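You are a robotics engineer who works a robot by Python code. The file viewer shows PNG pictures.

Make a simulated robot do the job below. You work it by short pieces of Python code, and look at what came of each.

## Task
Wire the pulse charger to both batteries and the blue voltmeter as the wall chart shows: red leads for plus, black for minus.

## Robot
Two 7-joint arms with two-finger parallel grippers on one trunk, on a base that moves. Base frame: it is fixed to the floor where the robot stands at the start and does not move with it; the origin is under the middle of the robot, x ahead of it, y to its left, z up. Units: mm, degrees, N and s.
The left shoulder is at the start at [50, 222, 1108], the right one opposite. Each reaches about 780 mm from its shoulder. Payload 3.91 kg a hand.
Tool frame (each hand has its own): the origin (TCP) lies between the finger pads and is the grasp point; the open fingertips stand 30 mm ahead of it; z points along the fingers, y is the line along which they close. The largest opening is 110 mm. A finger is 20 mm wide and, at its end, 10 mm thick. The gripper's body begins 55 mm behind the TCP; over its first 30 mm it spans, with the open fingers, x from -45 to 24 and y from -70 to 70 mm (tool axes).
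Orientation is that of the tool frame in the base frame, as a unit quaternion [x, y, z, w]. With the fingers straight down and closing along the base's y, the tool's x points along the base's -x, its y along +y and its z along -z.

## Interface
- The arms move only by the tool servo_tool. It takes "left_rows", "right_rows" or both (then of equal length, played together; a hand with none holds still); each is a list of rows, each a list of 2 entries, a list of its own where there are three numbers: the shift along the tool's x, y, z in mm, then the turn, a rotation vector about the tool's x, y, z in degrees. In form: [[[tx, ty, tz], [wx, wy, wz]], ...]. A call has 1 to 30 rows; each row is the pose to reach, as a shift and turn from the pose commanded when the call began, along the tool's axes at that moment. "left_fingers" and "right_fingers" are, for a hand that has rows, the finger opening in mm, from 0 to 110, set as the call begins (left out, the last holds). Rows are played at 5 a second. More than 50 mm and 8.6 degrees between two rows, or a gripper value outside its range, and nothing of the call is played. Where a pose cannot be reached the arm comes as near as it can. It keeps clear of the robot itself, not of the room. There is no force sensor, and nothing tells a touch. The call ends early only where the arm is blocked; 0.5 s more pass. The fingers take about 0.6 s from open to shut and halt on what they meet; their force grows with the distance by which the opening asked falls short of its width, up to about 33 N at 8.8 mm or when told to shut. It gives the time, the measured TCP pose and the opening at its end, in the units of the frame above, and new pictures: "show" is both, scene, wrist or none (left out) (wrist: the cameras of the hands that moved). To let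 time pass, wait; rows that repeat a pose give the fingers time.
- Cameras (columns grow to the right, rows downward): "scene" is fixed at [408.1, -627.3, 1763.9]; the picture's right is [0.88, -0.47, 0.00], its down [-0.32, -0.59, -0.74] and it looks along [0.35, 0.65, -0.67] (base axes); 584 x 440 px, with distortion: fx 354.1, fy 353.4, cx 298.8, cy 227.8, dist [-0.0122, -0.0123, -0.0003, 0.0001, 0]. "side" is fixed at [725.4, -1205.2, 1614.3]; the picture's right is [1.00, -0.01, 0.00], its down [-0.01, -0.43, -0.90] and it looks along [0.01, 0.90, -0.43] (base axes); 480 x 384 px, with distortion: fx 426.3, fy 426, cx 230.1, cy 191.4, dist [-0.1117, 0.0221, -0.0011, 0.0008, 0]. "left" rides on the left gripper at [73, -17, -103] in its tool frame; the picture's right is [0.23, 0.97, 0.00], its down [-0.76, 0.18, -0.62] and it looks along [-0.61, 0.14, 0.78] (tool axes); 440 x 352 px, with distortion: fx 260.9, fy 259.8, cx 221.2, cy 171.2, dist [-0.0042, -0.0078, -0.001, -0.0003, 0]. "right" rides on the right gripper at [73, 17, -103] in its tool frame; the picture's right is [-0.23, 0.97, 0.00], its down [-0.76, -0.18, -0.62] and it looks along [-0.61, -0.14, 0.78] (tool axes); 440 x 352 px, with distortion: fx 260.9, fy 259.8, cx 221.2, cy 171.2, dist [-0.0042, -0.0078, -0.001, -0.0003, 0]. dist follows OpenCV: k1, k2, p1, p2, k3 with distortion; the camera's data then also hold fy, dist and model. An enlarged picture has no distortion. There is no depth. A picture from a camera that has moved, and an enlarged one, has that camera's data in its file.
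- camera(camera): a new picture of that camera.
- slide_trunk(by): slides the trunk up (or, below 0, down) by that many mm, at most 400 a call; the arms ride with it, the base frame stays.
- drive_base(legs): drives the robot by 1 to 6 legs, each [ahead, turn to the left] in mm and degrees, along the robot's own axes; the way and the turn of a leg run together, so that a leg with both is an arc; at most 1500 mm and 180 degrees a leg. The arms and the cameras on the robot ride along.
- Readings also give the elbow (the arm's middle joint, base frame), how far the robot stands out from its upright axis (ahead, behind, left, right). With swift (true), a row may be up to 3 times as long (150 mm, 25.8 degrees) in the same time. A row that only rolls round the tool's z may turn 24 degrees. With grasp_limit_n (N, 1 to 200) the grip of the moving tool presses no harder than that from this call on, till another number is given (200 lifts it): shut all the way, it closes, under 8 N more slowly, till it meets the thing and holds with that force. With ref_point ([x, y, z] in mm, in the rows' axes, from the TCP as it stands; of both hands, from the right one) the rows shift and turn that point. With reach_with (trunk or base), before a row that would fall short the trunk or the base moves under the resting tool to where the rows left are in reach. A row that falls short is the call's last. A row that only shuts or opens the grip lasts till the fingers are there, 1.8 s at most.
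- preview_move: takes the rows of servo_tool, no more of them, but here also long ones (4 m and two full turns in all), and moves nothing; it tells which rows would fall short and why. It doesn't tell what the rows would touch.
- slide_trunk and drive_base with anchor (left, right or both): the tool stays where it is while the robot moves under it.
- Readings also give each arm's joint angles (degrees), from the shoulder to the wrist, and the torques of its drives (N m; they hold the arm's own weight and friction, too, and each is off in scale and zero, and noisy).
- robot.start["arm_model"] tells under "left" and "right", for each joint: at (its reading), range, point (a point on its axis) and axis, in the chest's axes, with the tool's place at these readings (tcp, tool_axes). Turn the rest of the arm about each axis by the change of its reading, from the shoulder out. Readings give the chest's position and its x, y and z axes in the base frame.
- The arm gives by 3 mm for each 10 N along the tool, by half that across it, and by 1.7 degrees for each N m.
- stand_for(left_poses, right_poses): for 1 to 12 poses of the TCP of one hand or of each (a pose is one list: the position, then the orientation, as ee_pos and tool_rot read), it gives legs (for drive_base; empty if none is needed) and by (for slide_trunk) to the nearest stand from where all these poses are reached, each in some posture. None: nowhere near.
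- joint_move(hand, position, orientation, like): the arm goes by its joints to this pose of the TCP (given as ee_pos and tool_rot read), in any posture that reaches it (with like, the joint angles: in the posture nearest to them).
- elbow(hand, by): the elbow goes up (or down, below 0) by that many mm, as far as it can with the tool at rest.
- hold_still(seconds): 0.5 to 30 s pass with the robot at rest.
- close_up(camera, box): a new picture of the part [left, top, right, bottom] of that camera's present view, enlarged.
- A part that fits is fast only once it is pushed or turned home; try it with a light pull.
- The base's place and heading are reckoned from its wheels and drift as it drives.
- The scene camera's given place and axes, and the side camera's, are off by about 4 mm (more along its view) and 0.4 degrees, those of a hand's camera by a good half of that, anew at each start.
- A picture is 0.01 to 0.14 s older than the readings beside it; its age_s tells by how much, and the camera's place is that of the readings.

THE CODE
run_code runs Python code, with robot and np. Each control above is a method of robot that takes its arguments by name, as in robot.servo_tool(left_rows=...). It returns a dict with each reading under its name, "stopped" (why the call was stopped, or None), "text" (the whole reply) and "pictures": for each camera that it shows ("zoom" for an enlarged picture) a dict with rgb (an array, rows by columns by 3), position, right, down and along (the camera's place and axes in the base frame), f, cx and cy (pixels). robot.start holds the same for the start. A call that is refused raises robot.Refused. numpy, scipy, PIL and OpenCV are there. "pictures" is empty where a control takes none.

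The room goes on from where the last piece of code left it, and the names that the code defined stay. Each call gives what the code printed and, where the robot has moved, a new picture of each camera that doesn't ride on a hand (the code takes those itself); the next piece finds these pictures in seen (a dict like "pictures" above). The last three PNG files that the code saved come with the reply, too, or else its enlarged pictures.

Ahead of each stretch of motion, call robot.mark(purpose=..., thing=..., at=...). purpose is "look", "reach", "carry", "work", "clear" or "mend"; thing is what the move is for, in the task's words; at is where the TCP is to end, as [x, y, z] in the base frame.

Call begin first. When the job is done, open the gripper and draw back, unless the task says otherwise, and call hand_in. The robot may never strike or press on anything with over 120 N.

Request:
begin()

```text
The code runs in /workdir/runs/start0.
clock: 0.0
left_ee_pos: [390.9, 100.9, 1081.5]
left_tool_rot: [-0.001, 1.0, -0.001, 0.0]
left_opening: 109.9
left_joint angles: [113.9, 32.4, -87.8, 102.6, -66.8, 99.9, -107.3]
left_joint torques: [15.15, -1.15, 4.41, -2.34, 0.27, -0.04, -0.06]
left_elbow: [288.5, 364.5, 1214.0]
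right_ee_pos: [344.3, -209.4, 1081.6]
right_tool_rot: [0.0, 1.0, 0.0, 0.0]
right_opening: 110.1
right_joint angles: [97.7, 52.6, -64.4, 117.8, -69.6, 115.2, -109.2]
right_joint torques: [8.91, -1.54, 3.89, -0.88, 0.09, 0.11, -0.1]
right_elbow: [239.7, -445.9, 1145.5]
trunk travel left (down, up): [-350.0, 132.0]
robot x, y, heading: [1.0, 1.2, 0.0]
stands out: [436.0, 293.0, 423.0, 516.0]
chest position: [0.1, -0.9, 1107.8]
chest axes: [[1.0, 0.0, 0.0], [0.0, 1.0, 0.0], [0.0, 0.0, 1.0]]
at 0 s; pictures: scene, side
```

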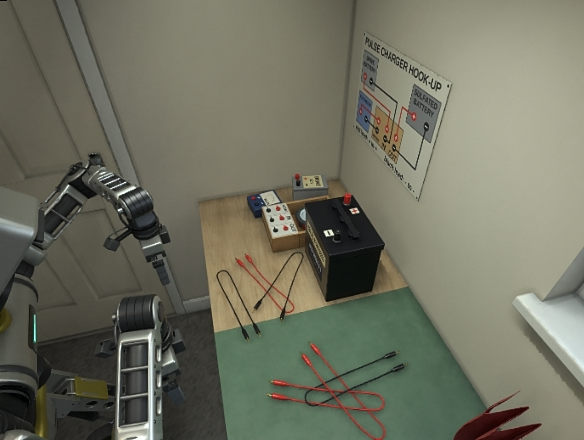

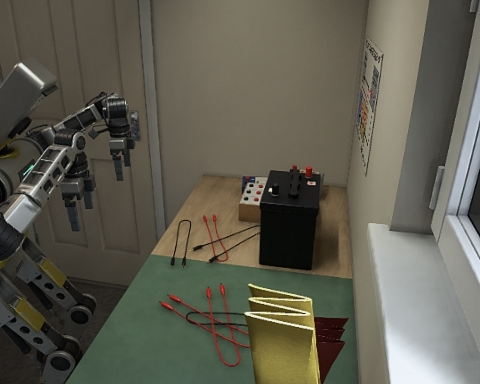

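```python
from PIL import Image
import cv2
print(robot.start.keys())
print(robot.start['text'] if 'text' in robot.start else '')
print(robot.start['arm_model'])
def cu(cam, box, name, scale=1):
    r = robot.close_up(camera=cam, box=box)
    p = r['pictures']['zoom']
    im = Image.fromarray(p['rgb'])
    if scale!=1: im = im.resize((int(im.width*scale), int(im.height*scale)), Image.LANCZOS)
    im.save(name)
    print(name, p['rgb'].shape, {k:(np.round(v,3) if k not in('rgb','model') else None) for k,v in p.items()})
    return p
z1=cu('scene',[340,25,470,210],'a.png')
z2=cu('scene',[235,160,395,280],'b.png')
z3=cu('scene',[200,230,420,440],'c.png')
```

```text
dict_keys(['stopped', 'text', 'clock', 'left_ee_pos', 'left_tool_rot', 'left_opening', 'left_joint angles', 'left_joint torques', 'left_elbow', 'right_ee_pos', 'right_tool_rot', 'right_opening', 'right_joint angles', 'right_joint torques', 'right_elbow', 'trunk travel left (down, up)', 'robot x, y, heading', 'stands out', 'chest position', 'chest axes', 'pictures', 'arm_model'])
clock: 0.0
left_ee_pos: [390.9, 100.9, 1081.5]
left_tool_rot: [-0.001, 1.0, -0.001, 0.0]
left_opening: 109.9
left_joint angles: [113.9, 32.4, -87.8, 102.6, -66.8, 99.9, -107.3]
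left_joint torques: [15.15, -1.15, 4.41, -2.34, 0.27, -0.04, -0.06]
left_elbow: [288.5, 364.5, 1214.0]
right_ee_pos: [344.3, -209.4, 1081.6]
right_tool_rot: [0.0, 1.0, 0.0, 0.0]
right_opening: 110.1
right_joint angles: [97.7, 52.6, -64.4, 117.8, -69.6, 115.2, -109.2]
right_joint torques: [8.91, -1.54, 3.89, -0.88, 0.09, 0.11, -0.1]
right_elbow: [239.7, -445.9, 1145.5]
trunk travel left (down, up): [-350.0, 132.0]
robot x, y, heading: [1.0, 1.2, 0.0]
stands out: [436.0, 293.0, 423.0, 516.0]
chest position: [0.1, -0.9, 1107.8]
chest axes: [[1.0, 0.0, 0.0], [0.0, 1.0, 0.0], [0.0, 0.0, 1.0]]
{'left': {'at': [113.91, 32.42, -87.76, 102.62, -66.76, 99.87, -107.25], 'range': [[-66.0, 170.0], [-23.0, 147.0], [-147.0, 147.0], [2.0, 144.0], [-164.0, 164.0], [-115.0, 115.0], [-172.0, 172.0]], 'point': [[50.0, 157.8, 0.0], [50.0, 222.2, 0.0], [118.9, 270.1, 30.5], [289.2, 364.9, 106.9], [333.4, 285.0, 130.5], [390.9, 100.9, 164.2], [390.9, 100.9, 109.2]], 'axis': [[0.0, -1.0, 0.0], [-0.4052, 0.0, 0.9142], [-0.7718, -0.5361, -0.3421], [0.4241, -0.033, -0.905], [-0.2939, 0.9403, -0.172], [0.9545, 0.2984, 0.0004], [-0.0005, 0.0004, 1.0]], 'slides': [False, False, False, False, False, False, False], 'tcp': [391.0, 100.8, -25.8], 'tool_axes': [[-1.0, -0.0018, -0.0005], [-0.0018, 1.0, -0.0004], [0.0005, -0.0004, -1.0]]}, 'right': {'at': [97.68, 52.65, -64.39, 117.8, -69.56, 115.16, -109.16], 'range': [[-66.0, 170.0], [-23.0, 147.0], [-147.0, 147.0], [2.0, 144.0], [-164.0, 164.0], [-115.0, 115.0], [-172.0, 172.0]], 'point': [[50.0, -157.8, 0.0], [50.0, -222.2, 0.0], [103.7, -293.2, 7.2], [242.0, -447.9, 34.6], [286.1, -378.0, 80.2], [344.2, -210.7, 163.5], [344.2, -210.6, 108.5]], 'axis': [[0.0, -1.0, 0.0], [0.1336, 0.0, -0.991], [0.6013, -0.7949, 0.081], [-0.4609, -0.2622, 0.8478], [0.2969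, 0.8547, 0.4258], [-0.9446, 0.3282, -0.0002], [0.0004, 0.0006, -1.0]], 'slides': [False, False, False, False, False, False, False], 'tcp': [344.3, -210.5, -26.5], 'tool_axes': [[-1.0, -0.0001, -0.0004], [-0.0001, 1.0, 0.0006], [0.0004, 0.0006, -1.0]]}}
a.png (443, 584, 3) {'position': array([ 408.1, -627.3, 1763.9]), 'right': array([ 0.88 , -0.474,  0.   ]), 'down': array([-0.319, -0.592, -0.741]), 'along': array([ 0.351,  0.652, -0.672]), 'f': np.float64(836.1), 'cx': np.float64(39.0), 'cy': np.float64(484.8), 'age_s': np.float64(0.105), 'rgb': None}
b.png (443, 584, 3) {'position': array([ 408.1, -627.3, 1763.9]), 'right': array([ 0.88 , -0.474,  0.   ]), 'down': array([-0.319, -0.592, -0.741]), 'along': array([ 0.351,  0.652, -0.672]), 'f': np.float64(1291.2), 'cx': np.float64(232.8), 'cy': np.float64(249.8), 'age_s': np.float64(0.105), 'rgb': None}
c.png (443, 584, 3) {'position': array([ 408.1, -627.3, 1763.9]), 'right': array([ 0.88 , -0.474,  0.   ]), 'down': array([-0.319, -0.592, -0.741]), 'along': array([ 0.351,  0.652, -0.672]), 'f': np.float64(738.1), 'cx': np.float64(268.2), 'cy': np.float64(-4.8), 'age_s': np.float64(0.105), 'rgb': None}
at 0 s; pictures: a.png, b.png, c.png
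```

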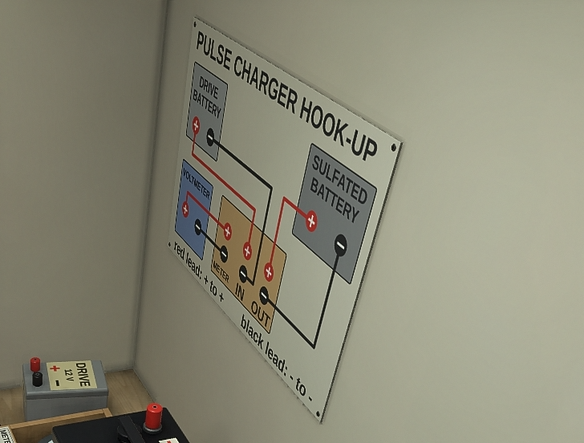

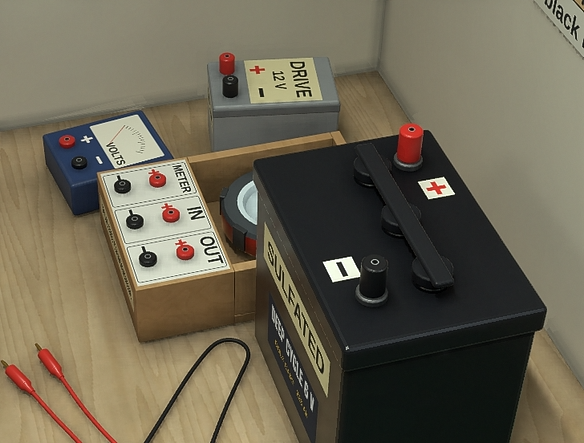

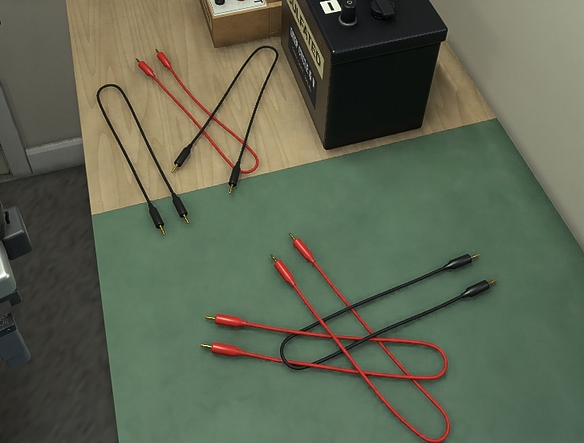

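```python
z4=cu('scene',[240,168,337,241],'a.png',1.5)
z5=cu('scene',[205,245,315,345],'b.png',1.5)
z6=cu('scene',[260,330,410,440],'c.png',1.5)
```

```text
a.png (443, 584, 3) {'position': array([ 408.1, -627.3, 1763.9]), 'right': array([ 0.88 , -0.474,  0.   ]), 'down': array([-0.319, -0.592, -0.741]), 'along': array([ 0.351,  0.652, -0.672]), 'f': np.float64(2130.8), 'cx': np.float64(354.0), 'cy': np.float64(361.9), 'age_s': np.float64(0.105), 'rgb': None}
b.png (443, 584, 3) {'position': array([ 408.1, -627.3, 1763.9]), 'right': array([ 0.88 , -0.474,  0.   ]), 'down': array([-0.319, -0.592, -0.741]), 'along': array([ 0.351,  0.652, -0.672]), 'f': np.float64(1559.5), 'cx': np.float64(463.3), 'cy': np.float64(-76.0), 'age_s': np.float64(0.105), 'rgb': None}
c.png (443, 584, 3) {'position': array([ 408.1, -627.3, 1763.9]), 'right': array([ 0.88 , -0.474,  0.   ]), 'down': array([-0.319, -0.592, -0.741]), 'along': array([ 0.351,  0.652, -0.672]), 'f': np.float64(1367.7), 'cx': np.float64(150.8), 'cy': np.float64(-391.2), 'age_s': np.float64(0.105), 'rgb': None}
at 0 s; pictures: a.png, b.png, c.png
```

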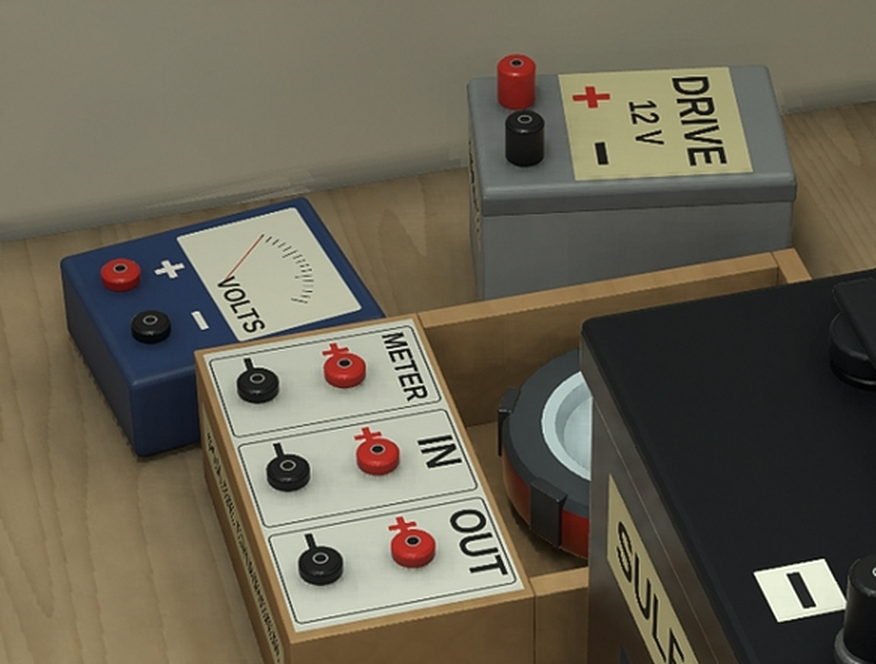

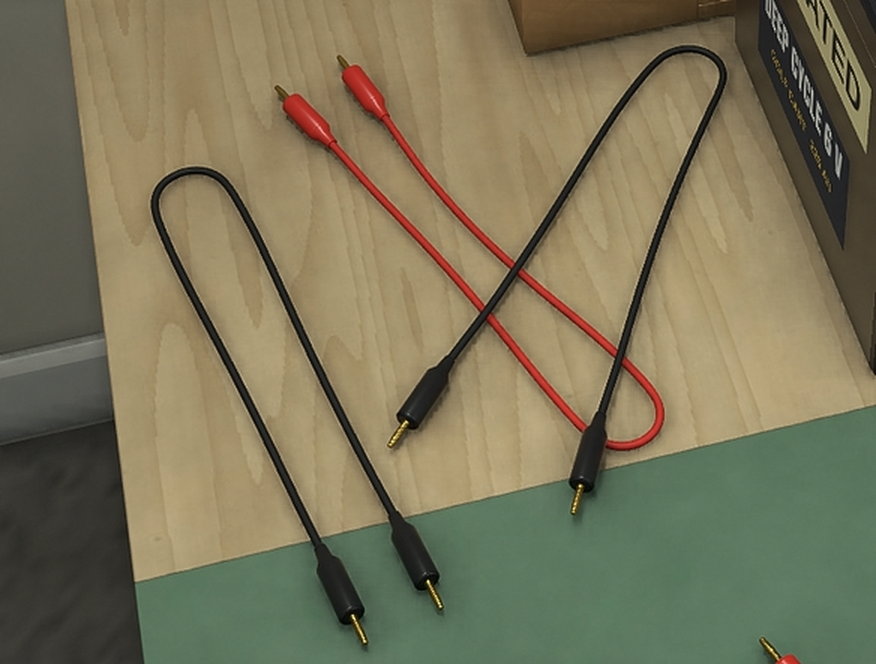

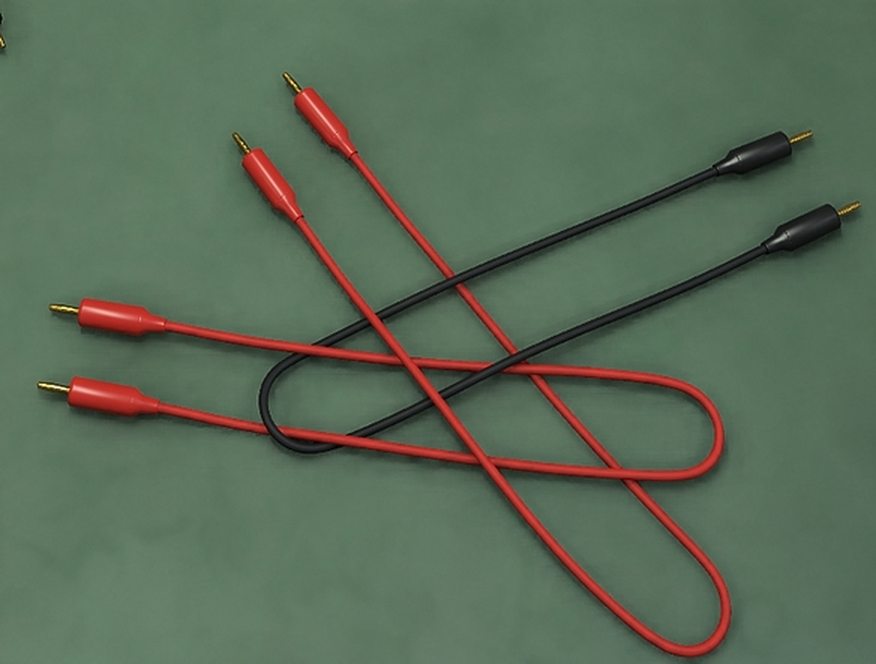

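```python
s1=cu('side',[230,155,330,235],'a.png',1.8)
s2=cu('side',[160,200,270,288],'b.png',1.8)
s3=cu('side',[150,270,290,382],'c.png',1.8)
```

```text
a.png (384, 480, 3) {'position': array([  725.4, -1205.2,  1614.3]), 'right': array([ 1.   , -0.012,  0.   ]), 'down': array([-0.005, -0.434, -0.901]), 'along': array([ 0.011,  0.901, -0.434]), 'f': np.float64(2030.4), 'cx': np.float64(0.6), 'cy': np.float64(174.5), 'age_s': np.float64(0.111), 'rgb': None}
b.png (384, 480, 3) {'position': array([  725.4, -1205.2,  1614.3]), 'right': array([ 1.   , -0.012,  0.   ]), 'down': array([-0.005, -0.434, -0.901]), 'along': array([ 0.011,  0.901, -0.434]), 'f': np.float64(1838.8), 'cx': np.float64(306.1), 'cy': np.float64(-37.1), 'age_s': np.float64(0.111), 'rgb': None}
c.png (384, 480, 3) {'position': array([  725.4, -1205.2,  1614.3]), 'right': array([ 1.   , -0.012,  0.   ]), 'down': array([-0.005, -0.434, -0.901]), 'along': array([ 0.011,  0.901, -0.434]), 'f': np.float64(1395.9), 'cx': np.float64(274.5), 'cy': np.float64(-258.8), 'age_s': np.float64(0.111), 'rgb': None}
at 0 s; pictures: a.png, b.png, c.png
```

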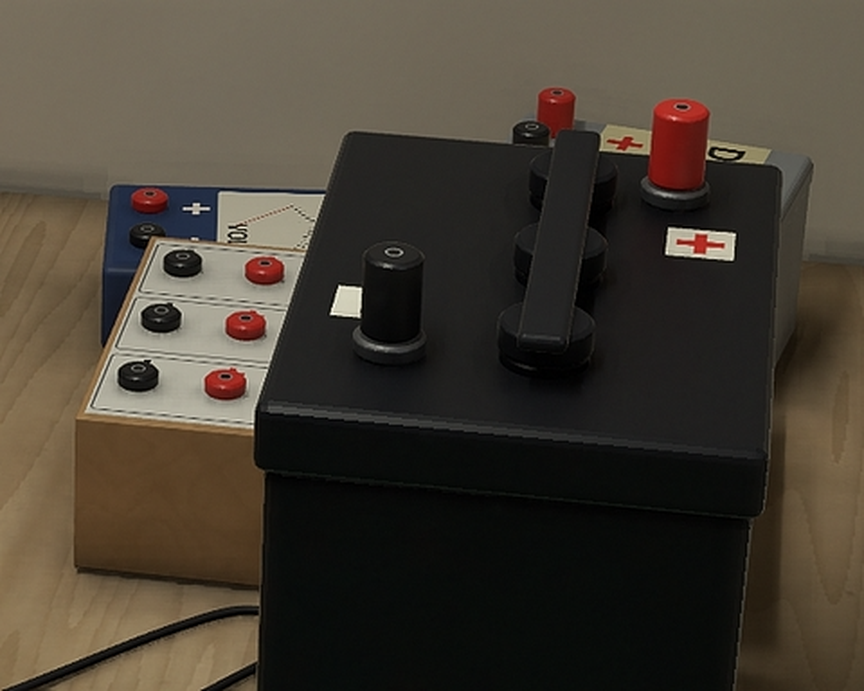

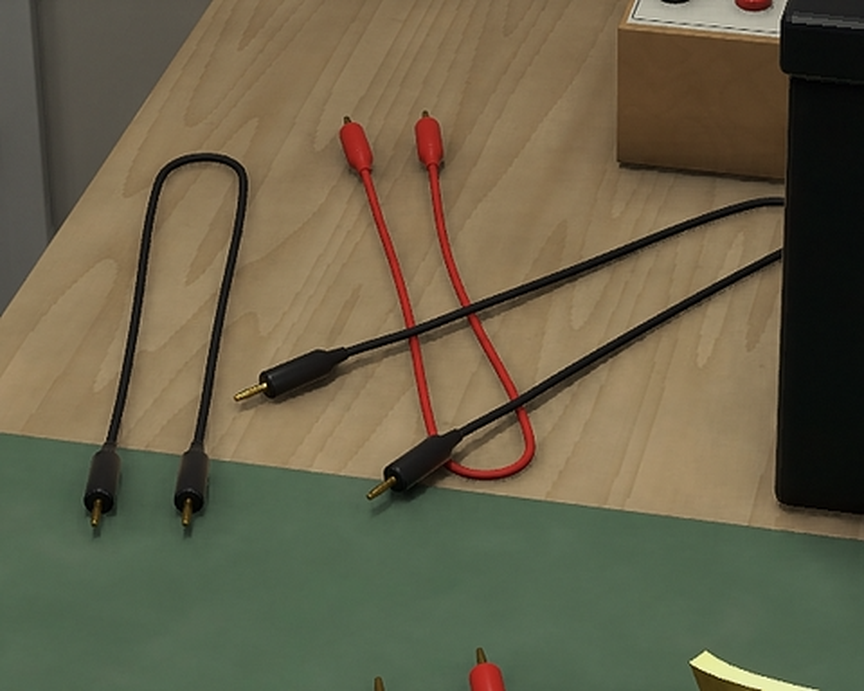

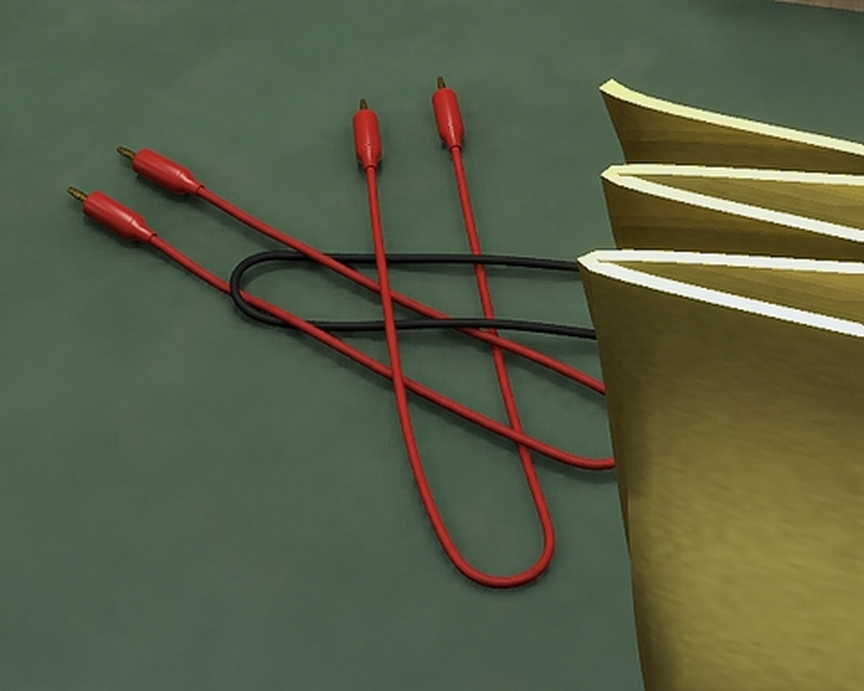

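```python
np.set_printoptions(suppress=True, precision=1, linewidth=160)
def ray(p, uv, s=1):
    u=(uv[0]+0.5)/s-0.5; v=(uv[1]+0.5)/s-0.5
    x=(u-p['cx'])/p['f']; y=(v-p['cy'])/p.get('fy',p['f'])
    if p.get('dist') is not None:
        K=np.array([[p['f'],0,p['cx']],[0,p.get('fy',p['f']),p['cy']],[0,0,1.]])
        x,y=cv2.undistortPoints(np.array([[[u,v]]],float),K,np.array(p['dist'],float))[0,0]
    d=np.array(p['right'])*x+np.array(p['down'])*y+np.array(p['along'])
    return np.array(p['position'],float), d/np.linalg.norm(d)
def tri(*rays):
    A=np.zeros((3,3));b=np.zeros(3)
    for o,d in rays:
        M=np.eye(3)-np.outer(d,d);A+=M;b+=M@o
    X=np.linalg.solve(A,b)
    return X,[round(float(np.linalg.norm(np.cross(X-o,d))),1) for o,d in rays]
def onz(r,z):
    o,d=r; return o+d*(z-o[2])/d[2]
def proj(p,X,s=1):
    X=np.array(X,float)-np.array(p['position'])
    z=X@np.array(p['along']); x=X@np.array(p['right'])/z; y=X@np.array(p['down'])/z
    if p.get('dist') is not None:
        k1,k2,p1,p2,k3=p['dist']; r2=x*x+y*y; q=1+k1*r2+k2*r2*r2+k3*r2**3
        x,y=x*q+2*p1*x*y+p2*(r2+2*x*x), y*q+p1*(r2+2*y*y)+2*p2*x*y
    return np.array([(x*p['f']+p['cx']+.5)*s-.5,(y*p.get('fy',p['f'])+p['cy']+.5)*s-.5])
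S={}
pairs={'V+':((120,268),(150,194)),'V-':((151,320),(147,229)),'M-':((257,379),(183,257)),'M+':((345,363),(265,264)),
'I-':((288,465),(161,311)),'I+':((378,449),(245,318)),'O-':((320,558),(138,369)),'O+':((413,541),(225,377)),
'D+':((516,63),(557,93)),'D-':((525,119),(531,127))}
for k,(a,b) in pairs.items():
    S[k],e=tri(ray(z4,a,1.5),ray(s1,b,1.8)); print(k,S[k],e)
for k,(a,b) in {'S+':((412,128),(682,106)),'S-':((375,261),(394,252))}.items():
    S[k],e=tri(ray(z2,a),ray(s1,b,1.8)); print(k,S[k],e)
print('tips')
for k,(a,b) in {'K1a':((365,644),(95,526)),'K1b':((440,609),(187,526)),'K2a':((391,445),(236,398)),'K2b':((575,514),(368,497)),'R1a':((277,88),(346,118)),'R1b':((339,57),(425,112))}.items():
    print(k,*tri(ray(z5,a,1.5),ray(s2,b,1.8)))
for k,(a,b) in {'R2a':((235,134),(364,100)),'R2b':((285,74),(440,78)),'R3a':((50,308),(118,149)),'R3b':((38,385),(69,189))}.items():
    print(k,*tri(ray(z6,a,1.5),ray(s3,b,1.8)))
print('table', tri(ray(z5,(525,55),1.5),ray(s2,(618,165),1.8)))
print('batt', tri(ray(z2,(347,349)),ray(s1,(260,407),1.8)), tri(ray(z2,(545,308)),ray(s1,(765,455),1.8)), tri(ray(z2,(255,162)),ray(s1,(345,133),1.8)), tri(ray(z2,(427,130)),ray(s1,(780,167),1.8)))
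```

```text
V+ [819.5 543.5 836.8] [6.4, 6.4]
V- [816.  498.2 837.5] [6.1, 6.1]
M- [828.4 402.5 865.8] [6.1, 6.1]
M+ [867.7 394.2 865.8] [6.0, 6.0]
I- [814.9 341.8 866.4] [5.6, 5.6]
I+ [853.7 332.7 866.8] [5.7, 5.7]
O- [801.4 281.7 866.2] [5.5, 5.5]
O+ [840.4 272.8 866.2] [5.6, 5.6]
D+ [1026.3  527.3  898.5] [7.1, 7.1]
D- [1006.8  482.2  899. ] [6.6, 6.6]
S+ [1008.   133.3 1055.3] [5.6, 5.6]
S- [ 878.9   -2.8 1055.7] [4.9, 4.9]
tips
K1a [544.4 -59.4 785.3] [3.7, 3.7]
K1b [582.5 -58.2 783.8] [4.1, 4.1]
K2a [596.7  34.1 786.3] [3.7, 3.7]
K2b [658.6 -45.7 789. ] [3.7, 3.7]
R1a [633.7 285.7 788.3] [5.1, 5.1]
R1b [674.  292.3 787.8] [5.3, 5.3]
R2a [ 667.2 -160.5  784.3] [3.8, 3.8]
R2b [ 706.4 -143.4  784.5] [3.9, 3.9]
R3a [ 545.3 -198.   785.2] [3.0, 3.0]
R3b [ 525.1 -228.6  785.9] [2.9, 2.9]
table (array([772.4, 250.8, 779.1]), [5.5, 5.5])
batt (array([ 828.8,  -44. , 1014.6]), [4.2, 4.2]) (array([1002.3,  -78.3, 1010.8]), [5.8, 5.8]) (array([ 881.9,  201.3, 1015.7]), [5.8, 5.8]) (array([1058.2,  172.6, 1010.5]), [7.0, 7.0])
at 0 s; pictures: none, as the robot has not moved
```

```python
L0=robot.camera(camera='left')['pictures']['left']
R0=robot.camera(camera='right')['pictures']['right']
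print({k:v for k,v in L0.items() if k!='rgb'})
print({k:v for k,v in robot.start['pictures']['scene'].items() if k!='rgb'})
Image.fromarray(np.hstack([L0['rgb'],R0['rgb']])).resize((1760,704),Image.LANCZOS).save('a.png')
g1=cu('side',[40,120,160,240],'b.png',1.8)
g2=cu('side',[0,200,200,384],'c.png',1.8)
sc=robot.start['pictures']['scene']
for uv in [(199,201),(214,333),(227,438),(340,180),(409,288),(480,398)]:
    print(uv,onz(ray(sc,uv),778))
```

```text
{'position': array([ 317.6,   83.4, 1187.2]), 'right': array([-0.2,  1. , -0. ]), 'down': array([0.8, 0.2, 0.6]), 'along': array([ 0.6,  0.1, -0.8]), 'f': 260.9, 'cx': 221.2, 'cy': 171.2, 'fy': 259.8, 'dist': array([-0., -0., -0., -0.,  0.]), 'model': 'radial', 'age_s': 0.094}
{'position': array([ 408.1, -627.3, 1763.9]), 'right': array([ 0.9, -0.5,  0. ]), 'down': array([-0.3, -0.6, -0.7]), 'along': array([ 0.4,  0.7, -0.7]), 'f': 354.1, 'cx': 298.8, 'cy': 227.8, 'fy': 353.4, 'dist': array([-0., -0., -0.,  0.,  0.]), 'model': 'radial', 'age_s': 0.105}
b.png (384, 480, 3) {'position': array([  725.4, -1205.2,  1614.3]), 'right': array([ 1., -0.,  0.]), 'down': array([-0. , -0.4, -0.9]), 'along': array([ 0. ,  0.9, -0.4]), 'f': np.float64(1329.0), 'cx': np.float64(653.8), 'cy': np.float64(228.1), 'age_s': np.float64(0.111), 'rgb': None}
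c.png (384, 480, 3) {'position': array([  725.4, -1205.2,  1614.3]), 'right': array([ 1., -0.,  0.]), 'down': array([-0. , -0.4, -0.9]), 'along': array([ 0. ,  0.9, -0.4]), 'f': np.float64(834.4), 'cx': np.float64(508.5), 'cy': np.float64(-16.9), 'age_s': np.float64(0.111), 'rgb': None}
(199, 201) [611.8 702.6 778. ]
(214, 333) [457.7  23.3 778. ]
(227, 438) [ 390.8 -278.8  778. ]
(340, 180) [1265.   539.5  778. ]
(409, 288) [1113.6 -129.6  778. ]
(480, 398) [1029.9 -513.5  778. ]
at 0 s; pictures: a.png, b.png, c.png
```

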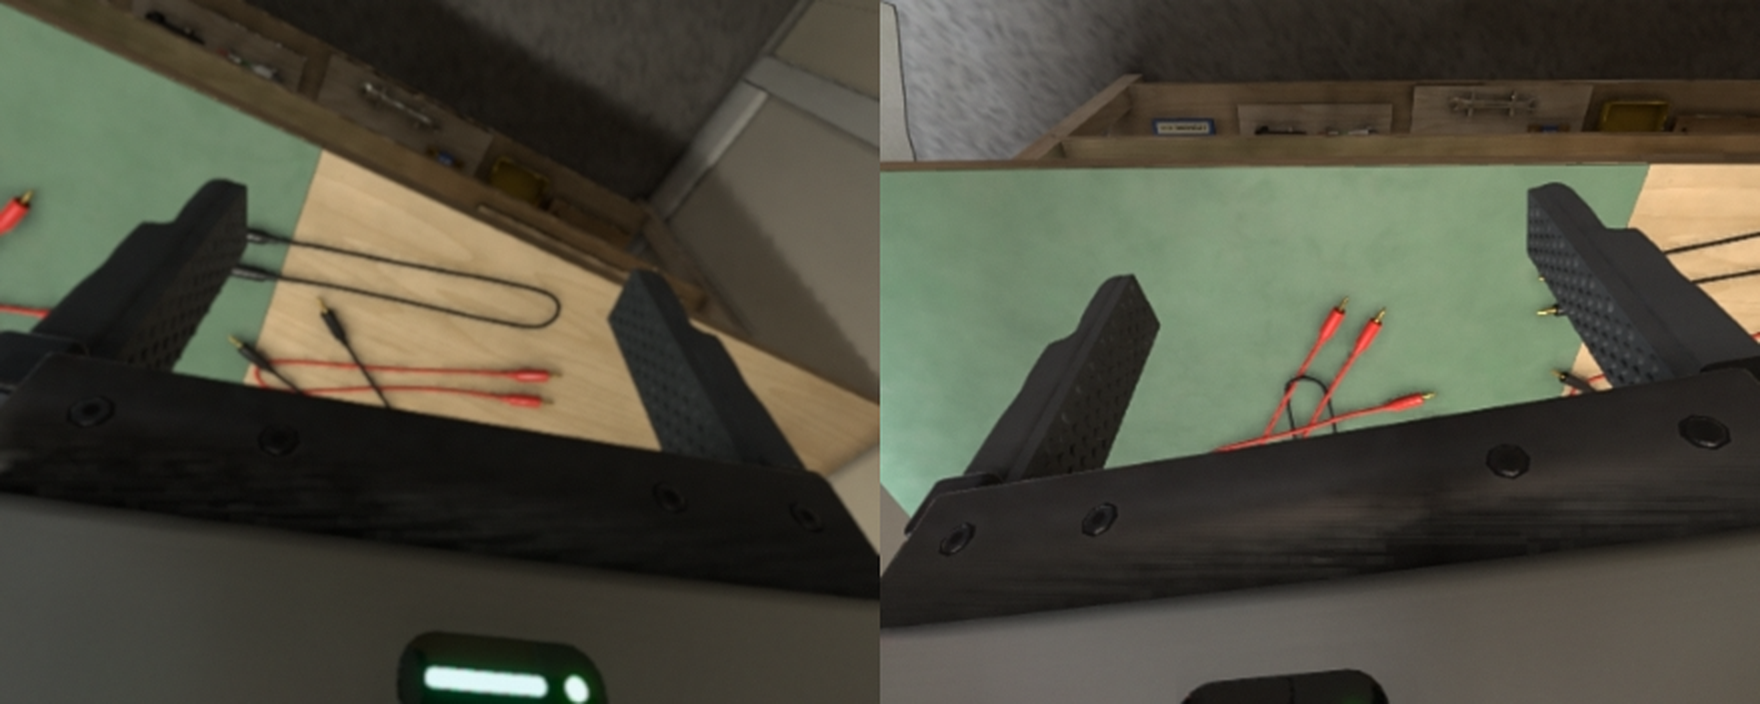

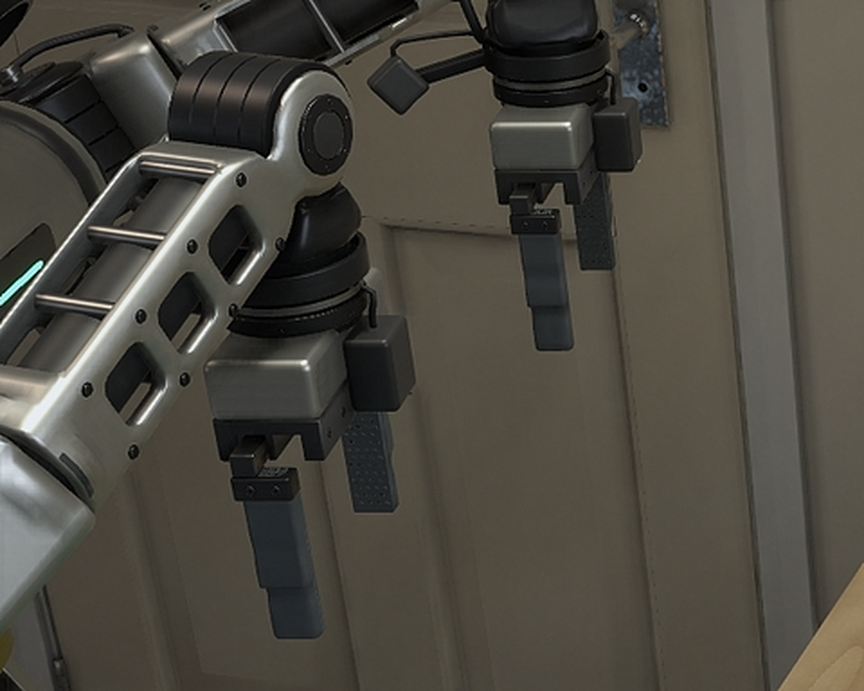

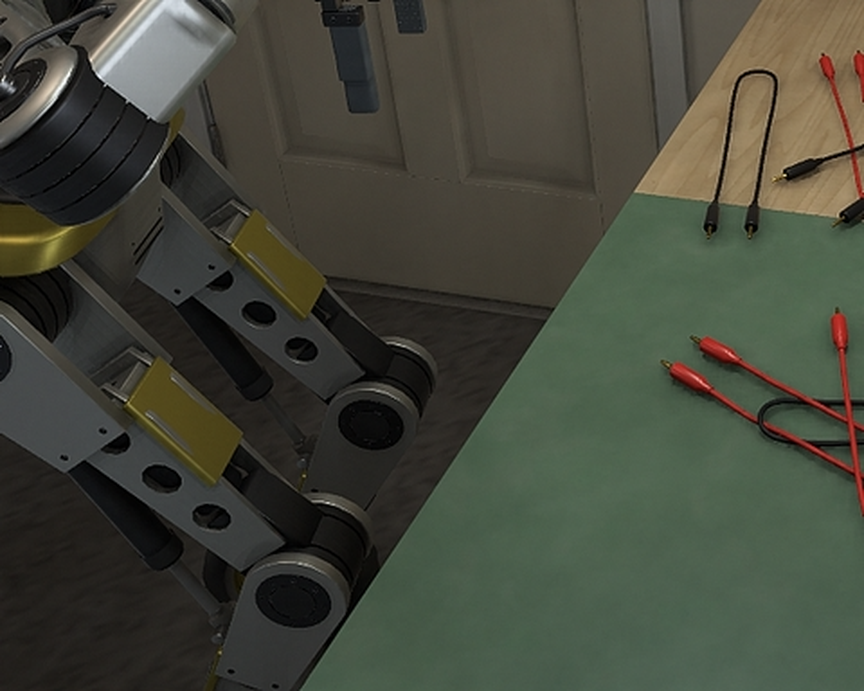

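```python
from scipy.spatial.transform import Rotation as Rot
def ony(r,y):
    o,d=r; return o+d*(y-o[1])/d[1]
for y in (60,100,140,180): print('Lknee front',y,ony(ray(g2,(436,370),1.8),y),'Rknee',ony(ray(g2,(371,525),1.8),-y))
g3=cu('scene',[0,320,160,440],'a.png',1.6)
def Rhand(head,pitch,s=1):
    # head: heading (deg) of fingers, pitch below horizontal; s=+1 camera on top, -1 camera below
    h=np.array([np.cos(np.radians(head)),np.sin(np.radians(head)),0]); up=np.array([0,0,1.])
    p=np.radians(pitch)
    z=np.cos(p)*h-np.sin(p)*up; x=s*(np.sin(p)*h+np.cos(p)*up); y=np.cross(z,x)
    return np.column_stack([x,y,z])
def pose(p,R): return list(map(float,p))+list(map(float,Rot.from_matrix(R).as_quat()))
for k in ['D+','S+','V+','O+']:
    for hd in (-30,0,20):
        R=Rhand(hd,40,-1); p=S[k]+[0,0,20]-R[:,2]*28
        try:
            r=robot.stand_for(left_poses=[pose(p,R)])
            print(k,hd,r['text'])
        except Exception as e: print(k,hd,e)
```

```text
Lknee front 60 [228.7  60.  533.9] Rknee [181.7 -60.  435.3]
Lknee front 100 [213.  100.  499.7] Rknee [ 200.7 -100.   476.5]
Lknee front 140 [197.3 140.  465.6] Rknee [ 219.7 -140.   517.7]
Lknee front 180 [181.6 180.  431.4] Rknee [ 238.7 -180.   558.9]
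a.png (443, 584, 3) {'position': array([ 408.1, -627.3, 1763.9]), 'right': array([ 0.9, -0.5,  0. ]), 'down': array([-0.3, -0.6, -0.7]), 'along': array([ 0.4,  0.7, -0.7]), 'f': np.float64(1224.1), 'cx': np.float64(1065.3), 'cy': np.float64(-318.2), 'age_s': np.float64(0.105), 'rgb': None}
D+ -30 legs: [[0.0, 51.3], [480.2, 0.0], [0.0, -66.3]]
by: 0.0
D+ 0 legs: [[0.0, 51.3], [480.2, 0.0], [0.0, -66.3]]
by: 0.0
D+ 20 legs: [[0.0, 51.3], [480.2, 0.0], [0.0, -66.3]]
by: 0.0
S+ -30 legs: [[225.0, 0.0], [0.0, -60.0]]
by: 0.0
S+ 0 legs: [[225.0, 0.0], [0.0, -30.0]]
by: 100.0
S+ 20 legs: [[225.0, 0.0], [0.0, -30.0]]
by: 100.0
V+ -30 legs: [[0.0, 45.0], [318.2, 0.0], [0.0, -45.0]]
by: 0.0
V+ 0 legs: [[0.0, 18.4], [237.2, 0.0], [0.0, -18.4]]
by: 0.0
V+ 20 legs: [[0.0, 18.4], [237.2, 0.0], [0.0, -18.4]]
by: 0.0
O+ -30 legs: [[225.0, 0.0]]
by: 0.0
O+ 0 legs: [[225.0, 0.0]]
by: 0.0
O+ 20 legs: [[225.0, 0.0]]
by: 0.0
at 0 s; pictures: scene, side, a.png
```

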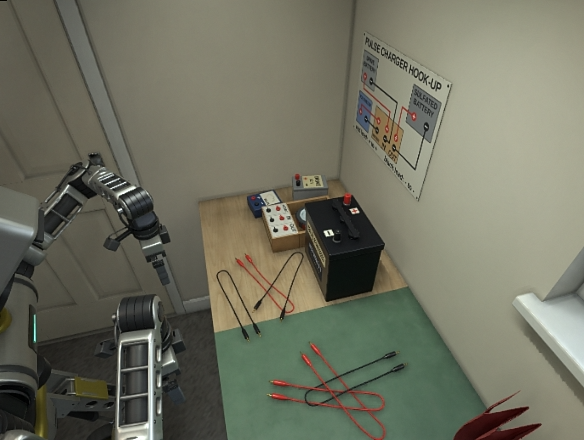

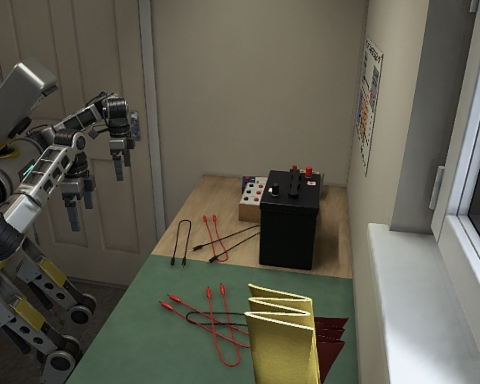

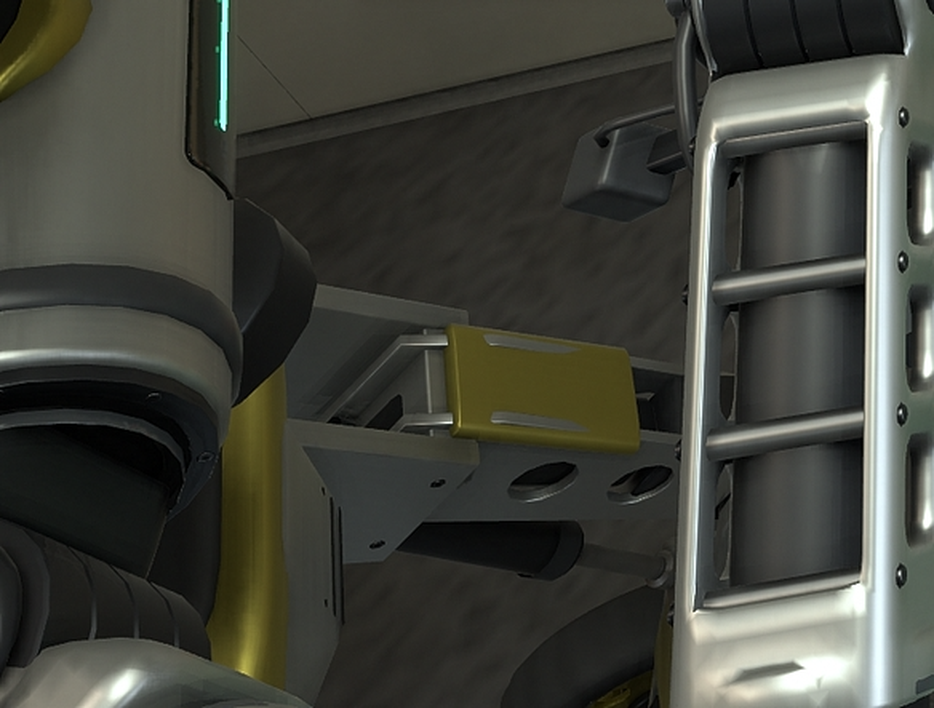

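```python
l1=cu('left',[100,100,210,210],'a.png',2)
l2=cu('left',[200,125,310,213],'b.png',2)
r1=cu('right',[180,130,300,226],'c.png',2)
```

```text
a.png (351, 440, 3) {'position': array([ 317.6,   83.4, 1187.2]), 'right': array([-0.2,  1. , -0. ]), 'down': array([0.8, 0.2, 0.6]), 'along': array([ 0.6,  0.1, -0.8]), 'f': np.float64(827.6), 'cx': np.float64(430.1), 'cy': np.float64(226.8), 'age_s': np.float64(0.094), 'rgb': None}
b.png (351, 440, 3) {'position': array([ 317.6,   83.4, 1187.2]), 'right': array([-0.2,  1. , -0. ]), 'down': array([0.8, 0.2, 0.6]), 'along': array([ 0.6,  0.1, -0.8]), 'f': np.float64(1035.4), 'cx': np.float64(85.6), 'cy': np.float64(183.9), 'age_s': np.float64(0.094), 'rgb': None}
c.png (351, 440, 3) {'position': array([ 270.6, -193.5, 1184. ]), 'right': array([0.2, 1. , 0. ]), 'down': array([ 0.8, -0.2,  0.6]), 'along': array([ 0.6, -0.1, -0.8]), 'f': np.float64(948.2), 'cx': np.float64(151.3), 'cy': np.float64(150.2), 'age_s': np.float64(0.099), 'rgb': None}
at 0 s; pictures: a.png, b.png, c.png
```

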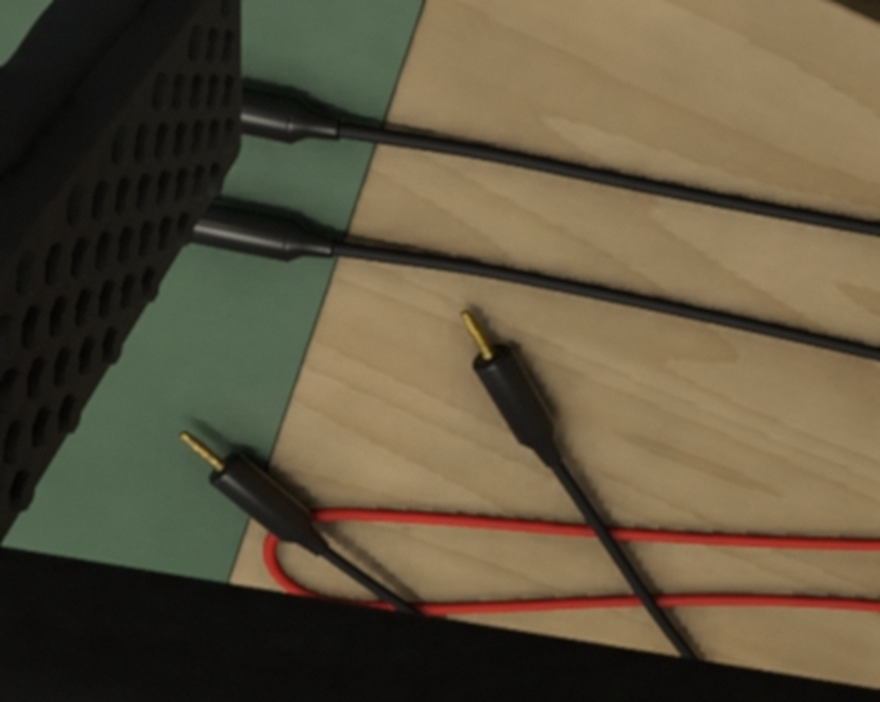

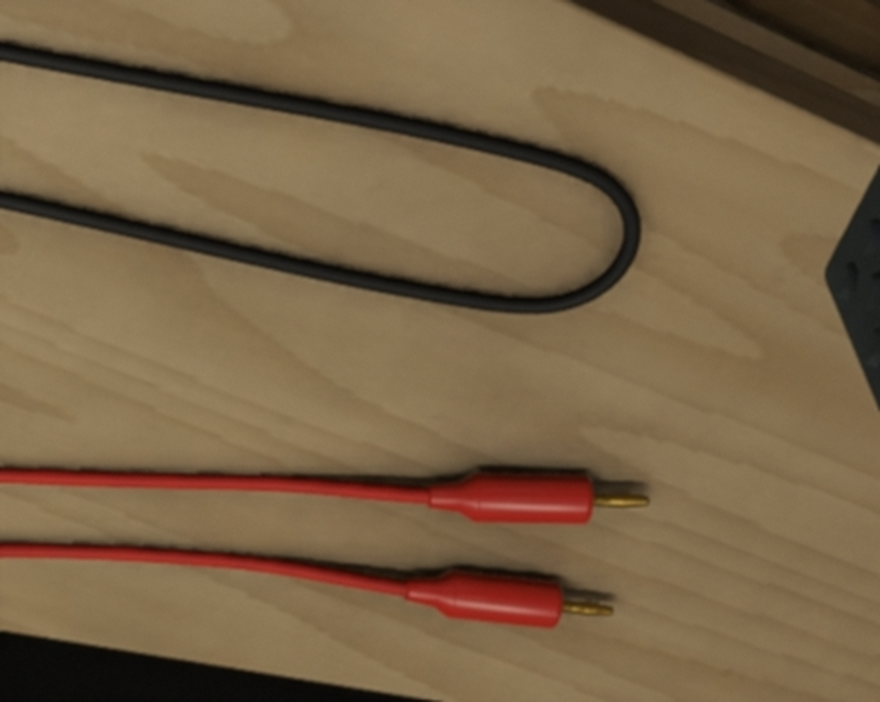

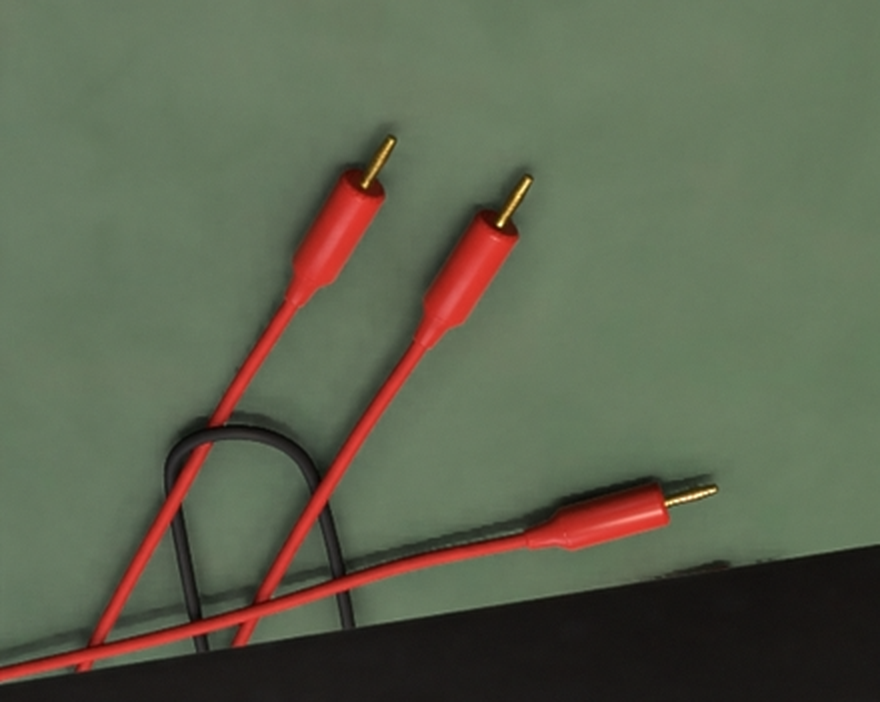

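```python
def RT(r,h): return np.array(r[h+'_ee_pos'],float), Rot.from_quat(r[h+'_tool_rot']).as_matrix()
st=robot.start
print(repr(L0['right'].tolist()), st['left_ee_pos'], st['left_tool_rot'])
def zoom(cam,c,w,pic=None):
    W,H={'scene':(584,440),'side':(480,384)}.get(cam,(440,352))
    h=w*H/W
    l=min(max(c[0]-w/2,0),W-w); t=min(max(c[1]-h/2,0),H-h)
    return robot.close_up(camera=cam,box=[float(l),float(t),float(l+w),float(t+h)])['pictures']['zoom']
def draw(p,pts,s=2,col=(0,255,255),gamma=1):
    im=cv2.resize(p['rgb'],None,fx=s,fy=s,interpolation=cv2.INTER_CUBIC)
    if gamma!=1: im=(255*(im/255.)**gamma).astype(np.uint8)
    for X in pts:
        u=proj(p,X,s); cv2.circle(im,(int(round(u[0]*16)),int(round(u[1]*16))),3*16,col,1,cv2.LINE_AA,4)
    return im
FT={}
for h,P in (('left',L0),('right',R0)):
    p,R=RT(st,h); ims=[]
    for sy in (-1,1):
        c=proj(P,p+R@[0,sy*55,25]); z=zoom(h,c,74); FT[h,sy]=z
        ims.append(draw(z,[p+R@[sx*10,sy*yy,30] for sx in (-1,1) for yy in (55,65)],2,gamma=.6))
    Image.fromarray(np.hstack(ims)).save('a.png' if h=='left' else 'b.png')
```

```text
[-0.2278, 0.9737, -0.0013] [390.9, 100.9, 1081.5] [-0.001, 1.0, -0.001, 0.0]
at 0 s; pictures: a.png, b.png
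```

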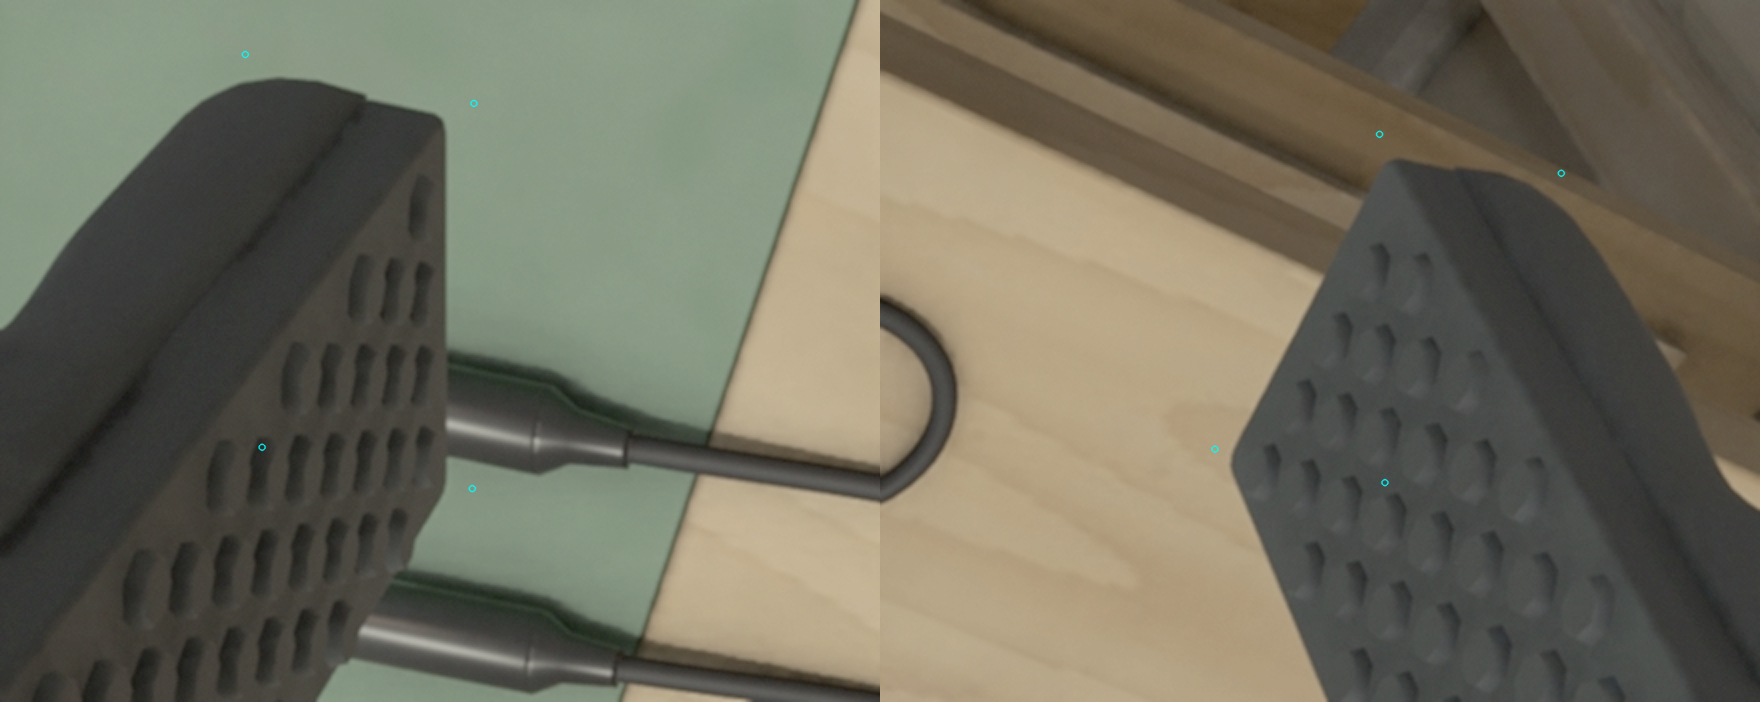

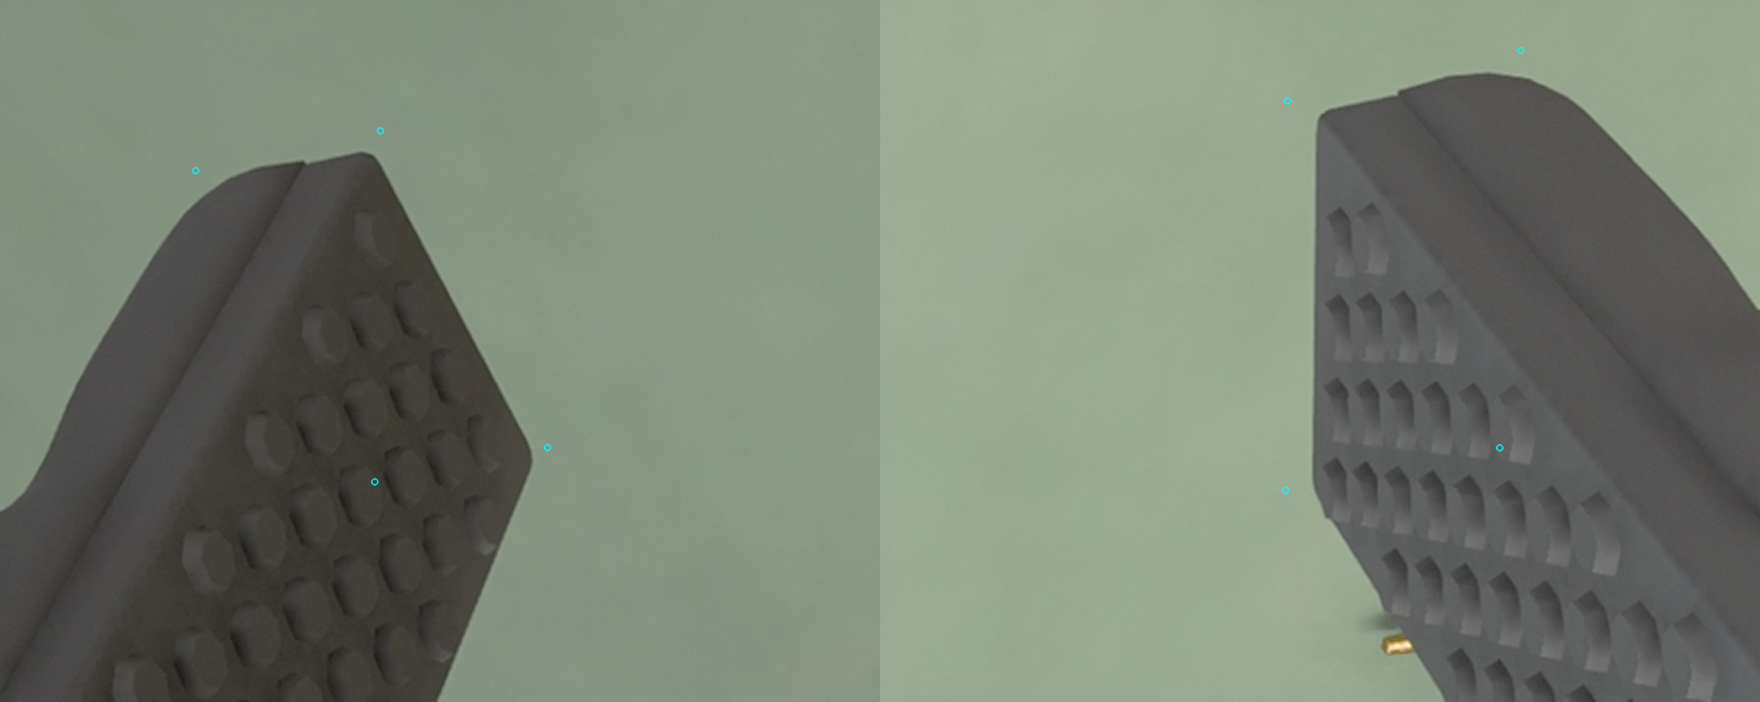

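```python
np.set_printoptions(suppress=True, precision=2, linewidth=160)
for h,P in (('left',L0),('right',R0)):
    p,R=RT(st,h)
    print(h,R.T@(P['position']-p),[np.round(R.T@P[k],4).tolist() for k in ('right','down','along')])
    for sy in (-1,1):
        z=FT[h,sy]; print(z['position'],z['f'],z['cx'],z['cy'])
rr=robot.camera(camera='left'); print(rr['text']); print(rr.keys())
p,R=RT(st,'left');p2,R2=RT(st,'right')
pts=[pp+RR@[sx*10,sy*yy,30] for pp,RR in((p,R),(p2,R2)) for sx in (-1,1) for sy in(-1,1) for yy in (56,)]
sd=robot.start['pictures']['side']
gl=zoom('side',proj(sd,p+R@[0,0,10]),80); gr=zoom('side',proj(sd,p2+R2@[0,0,10]),80)
Image.fromarray(np.hstack([draw(gl,pts,2,gamma=.6),draw(gr,pts,2,gamma=.6)])).save('a.png')
gs=zoom('scene',proj(sc,p+R@[0,0,10]),97)
Image.fromarray(draw(gs,pts,2,gamma=.6)).save('b.png')
```

```text
left [  73.34  -17.56 -105.66] [[0.2259, 0.9742, -0.0006], [-0.7618, 0.1761, -0.6234], [-0.6073, 0.1413, 0.7819]]
[ 317.6   83.4 1187.2] 1536.3 797.6 524.7
[ 317.6   83.4 1187.2] 1538.4 -310.2 300.6
right [  73.7   15.9 -102.4] [[-0.2278, 0.9737, -0.0018], [-0.7615, -0.1793, -0.6229], [-0.6069, -0.1405, 0.7823]]
[ 270.6 -193.5 1184. ] 1538.4 743.3 279.7
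[ 270.6 -193.5 1184. ] 1536.3 -384.8 510.3
taken
dict_keys(['stopped', 'text', 'taken', 'pictures'])
at 0 s; pictures: a.png, b.png
```

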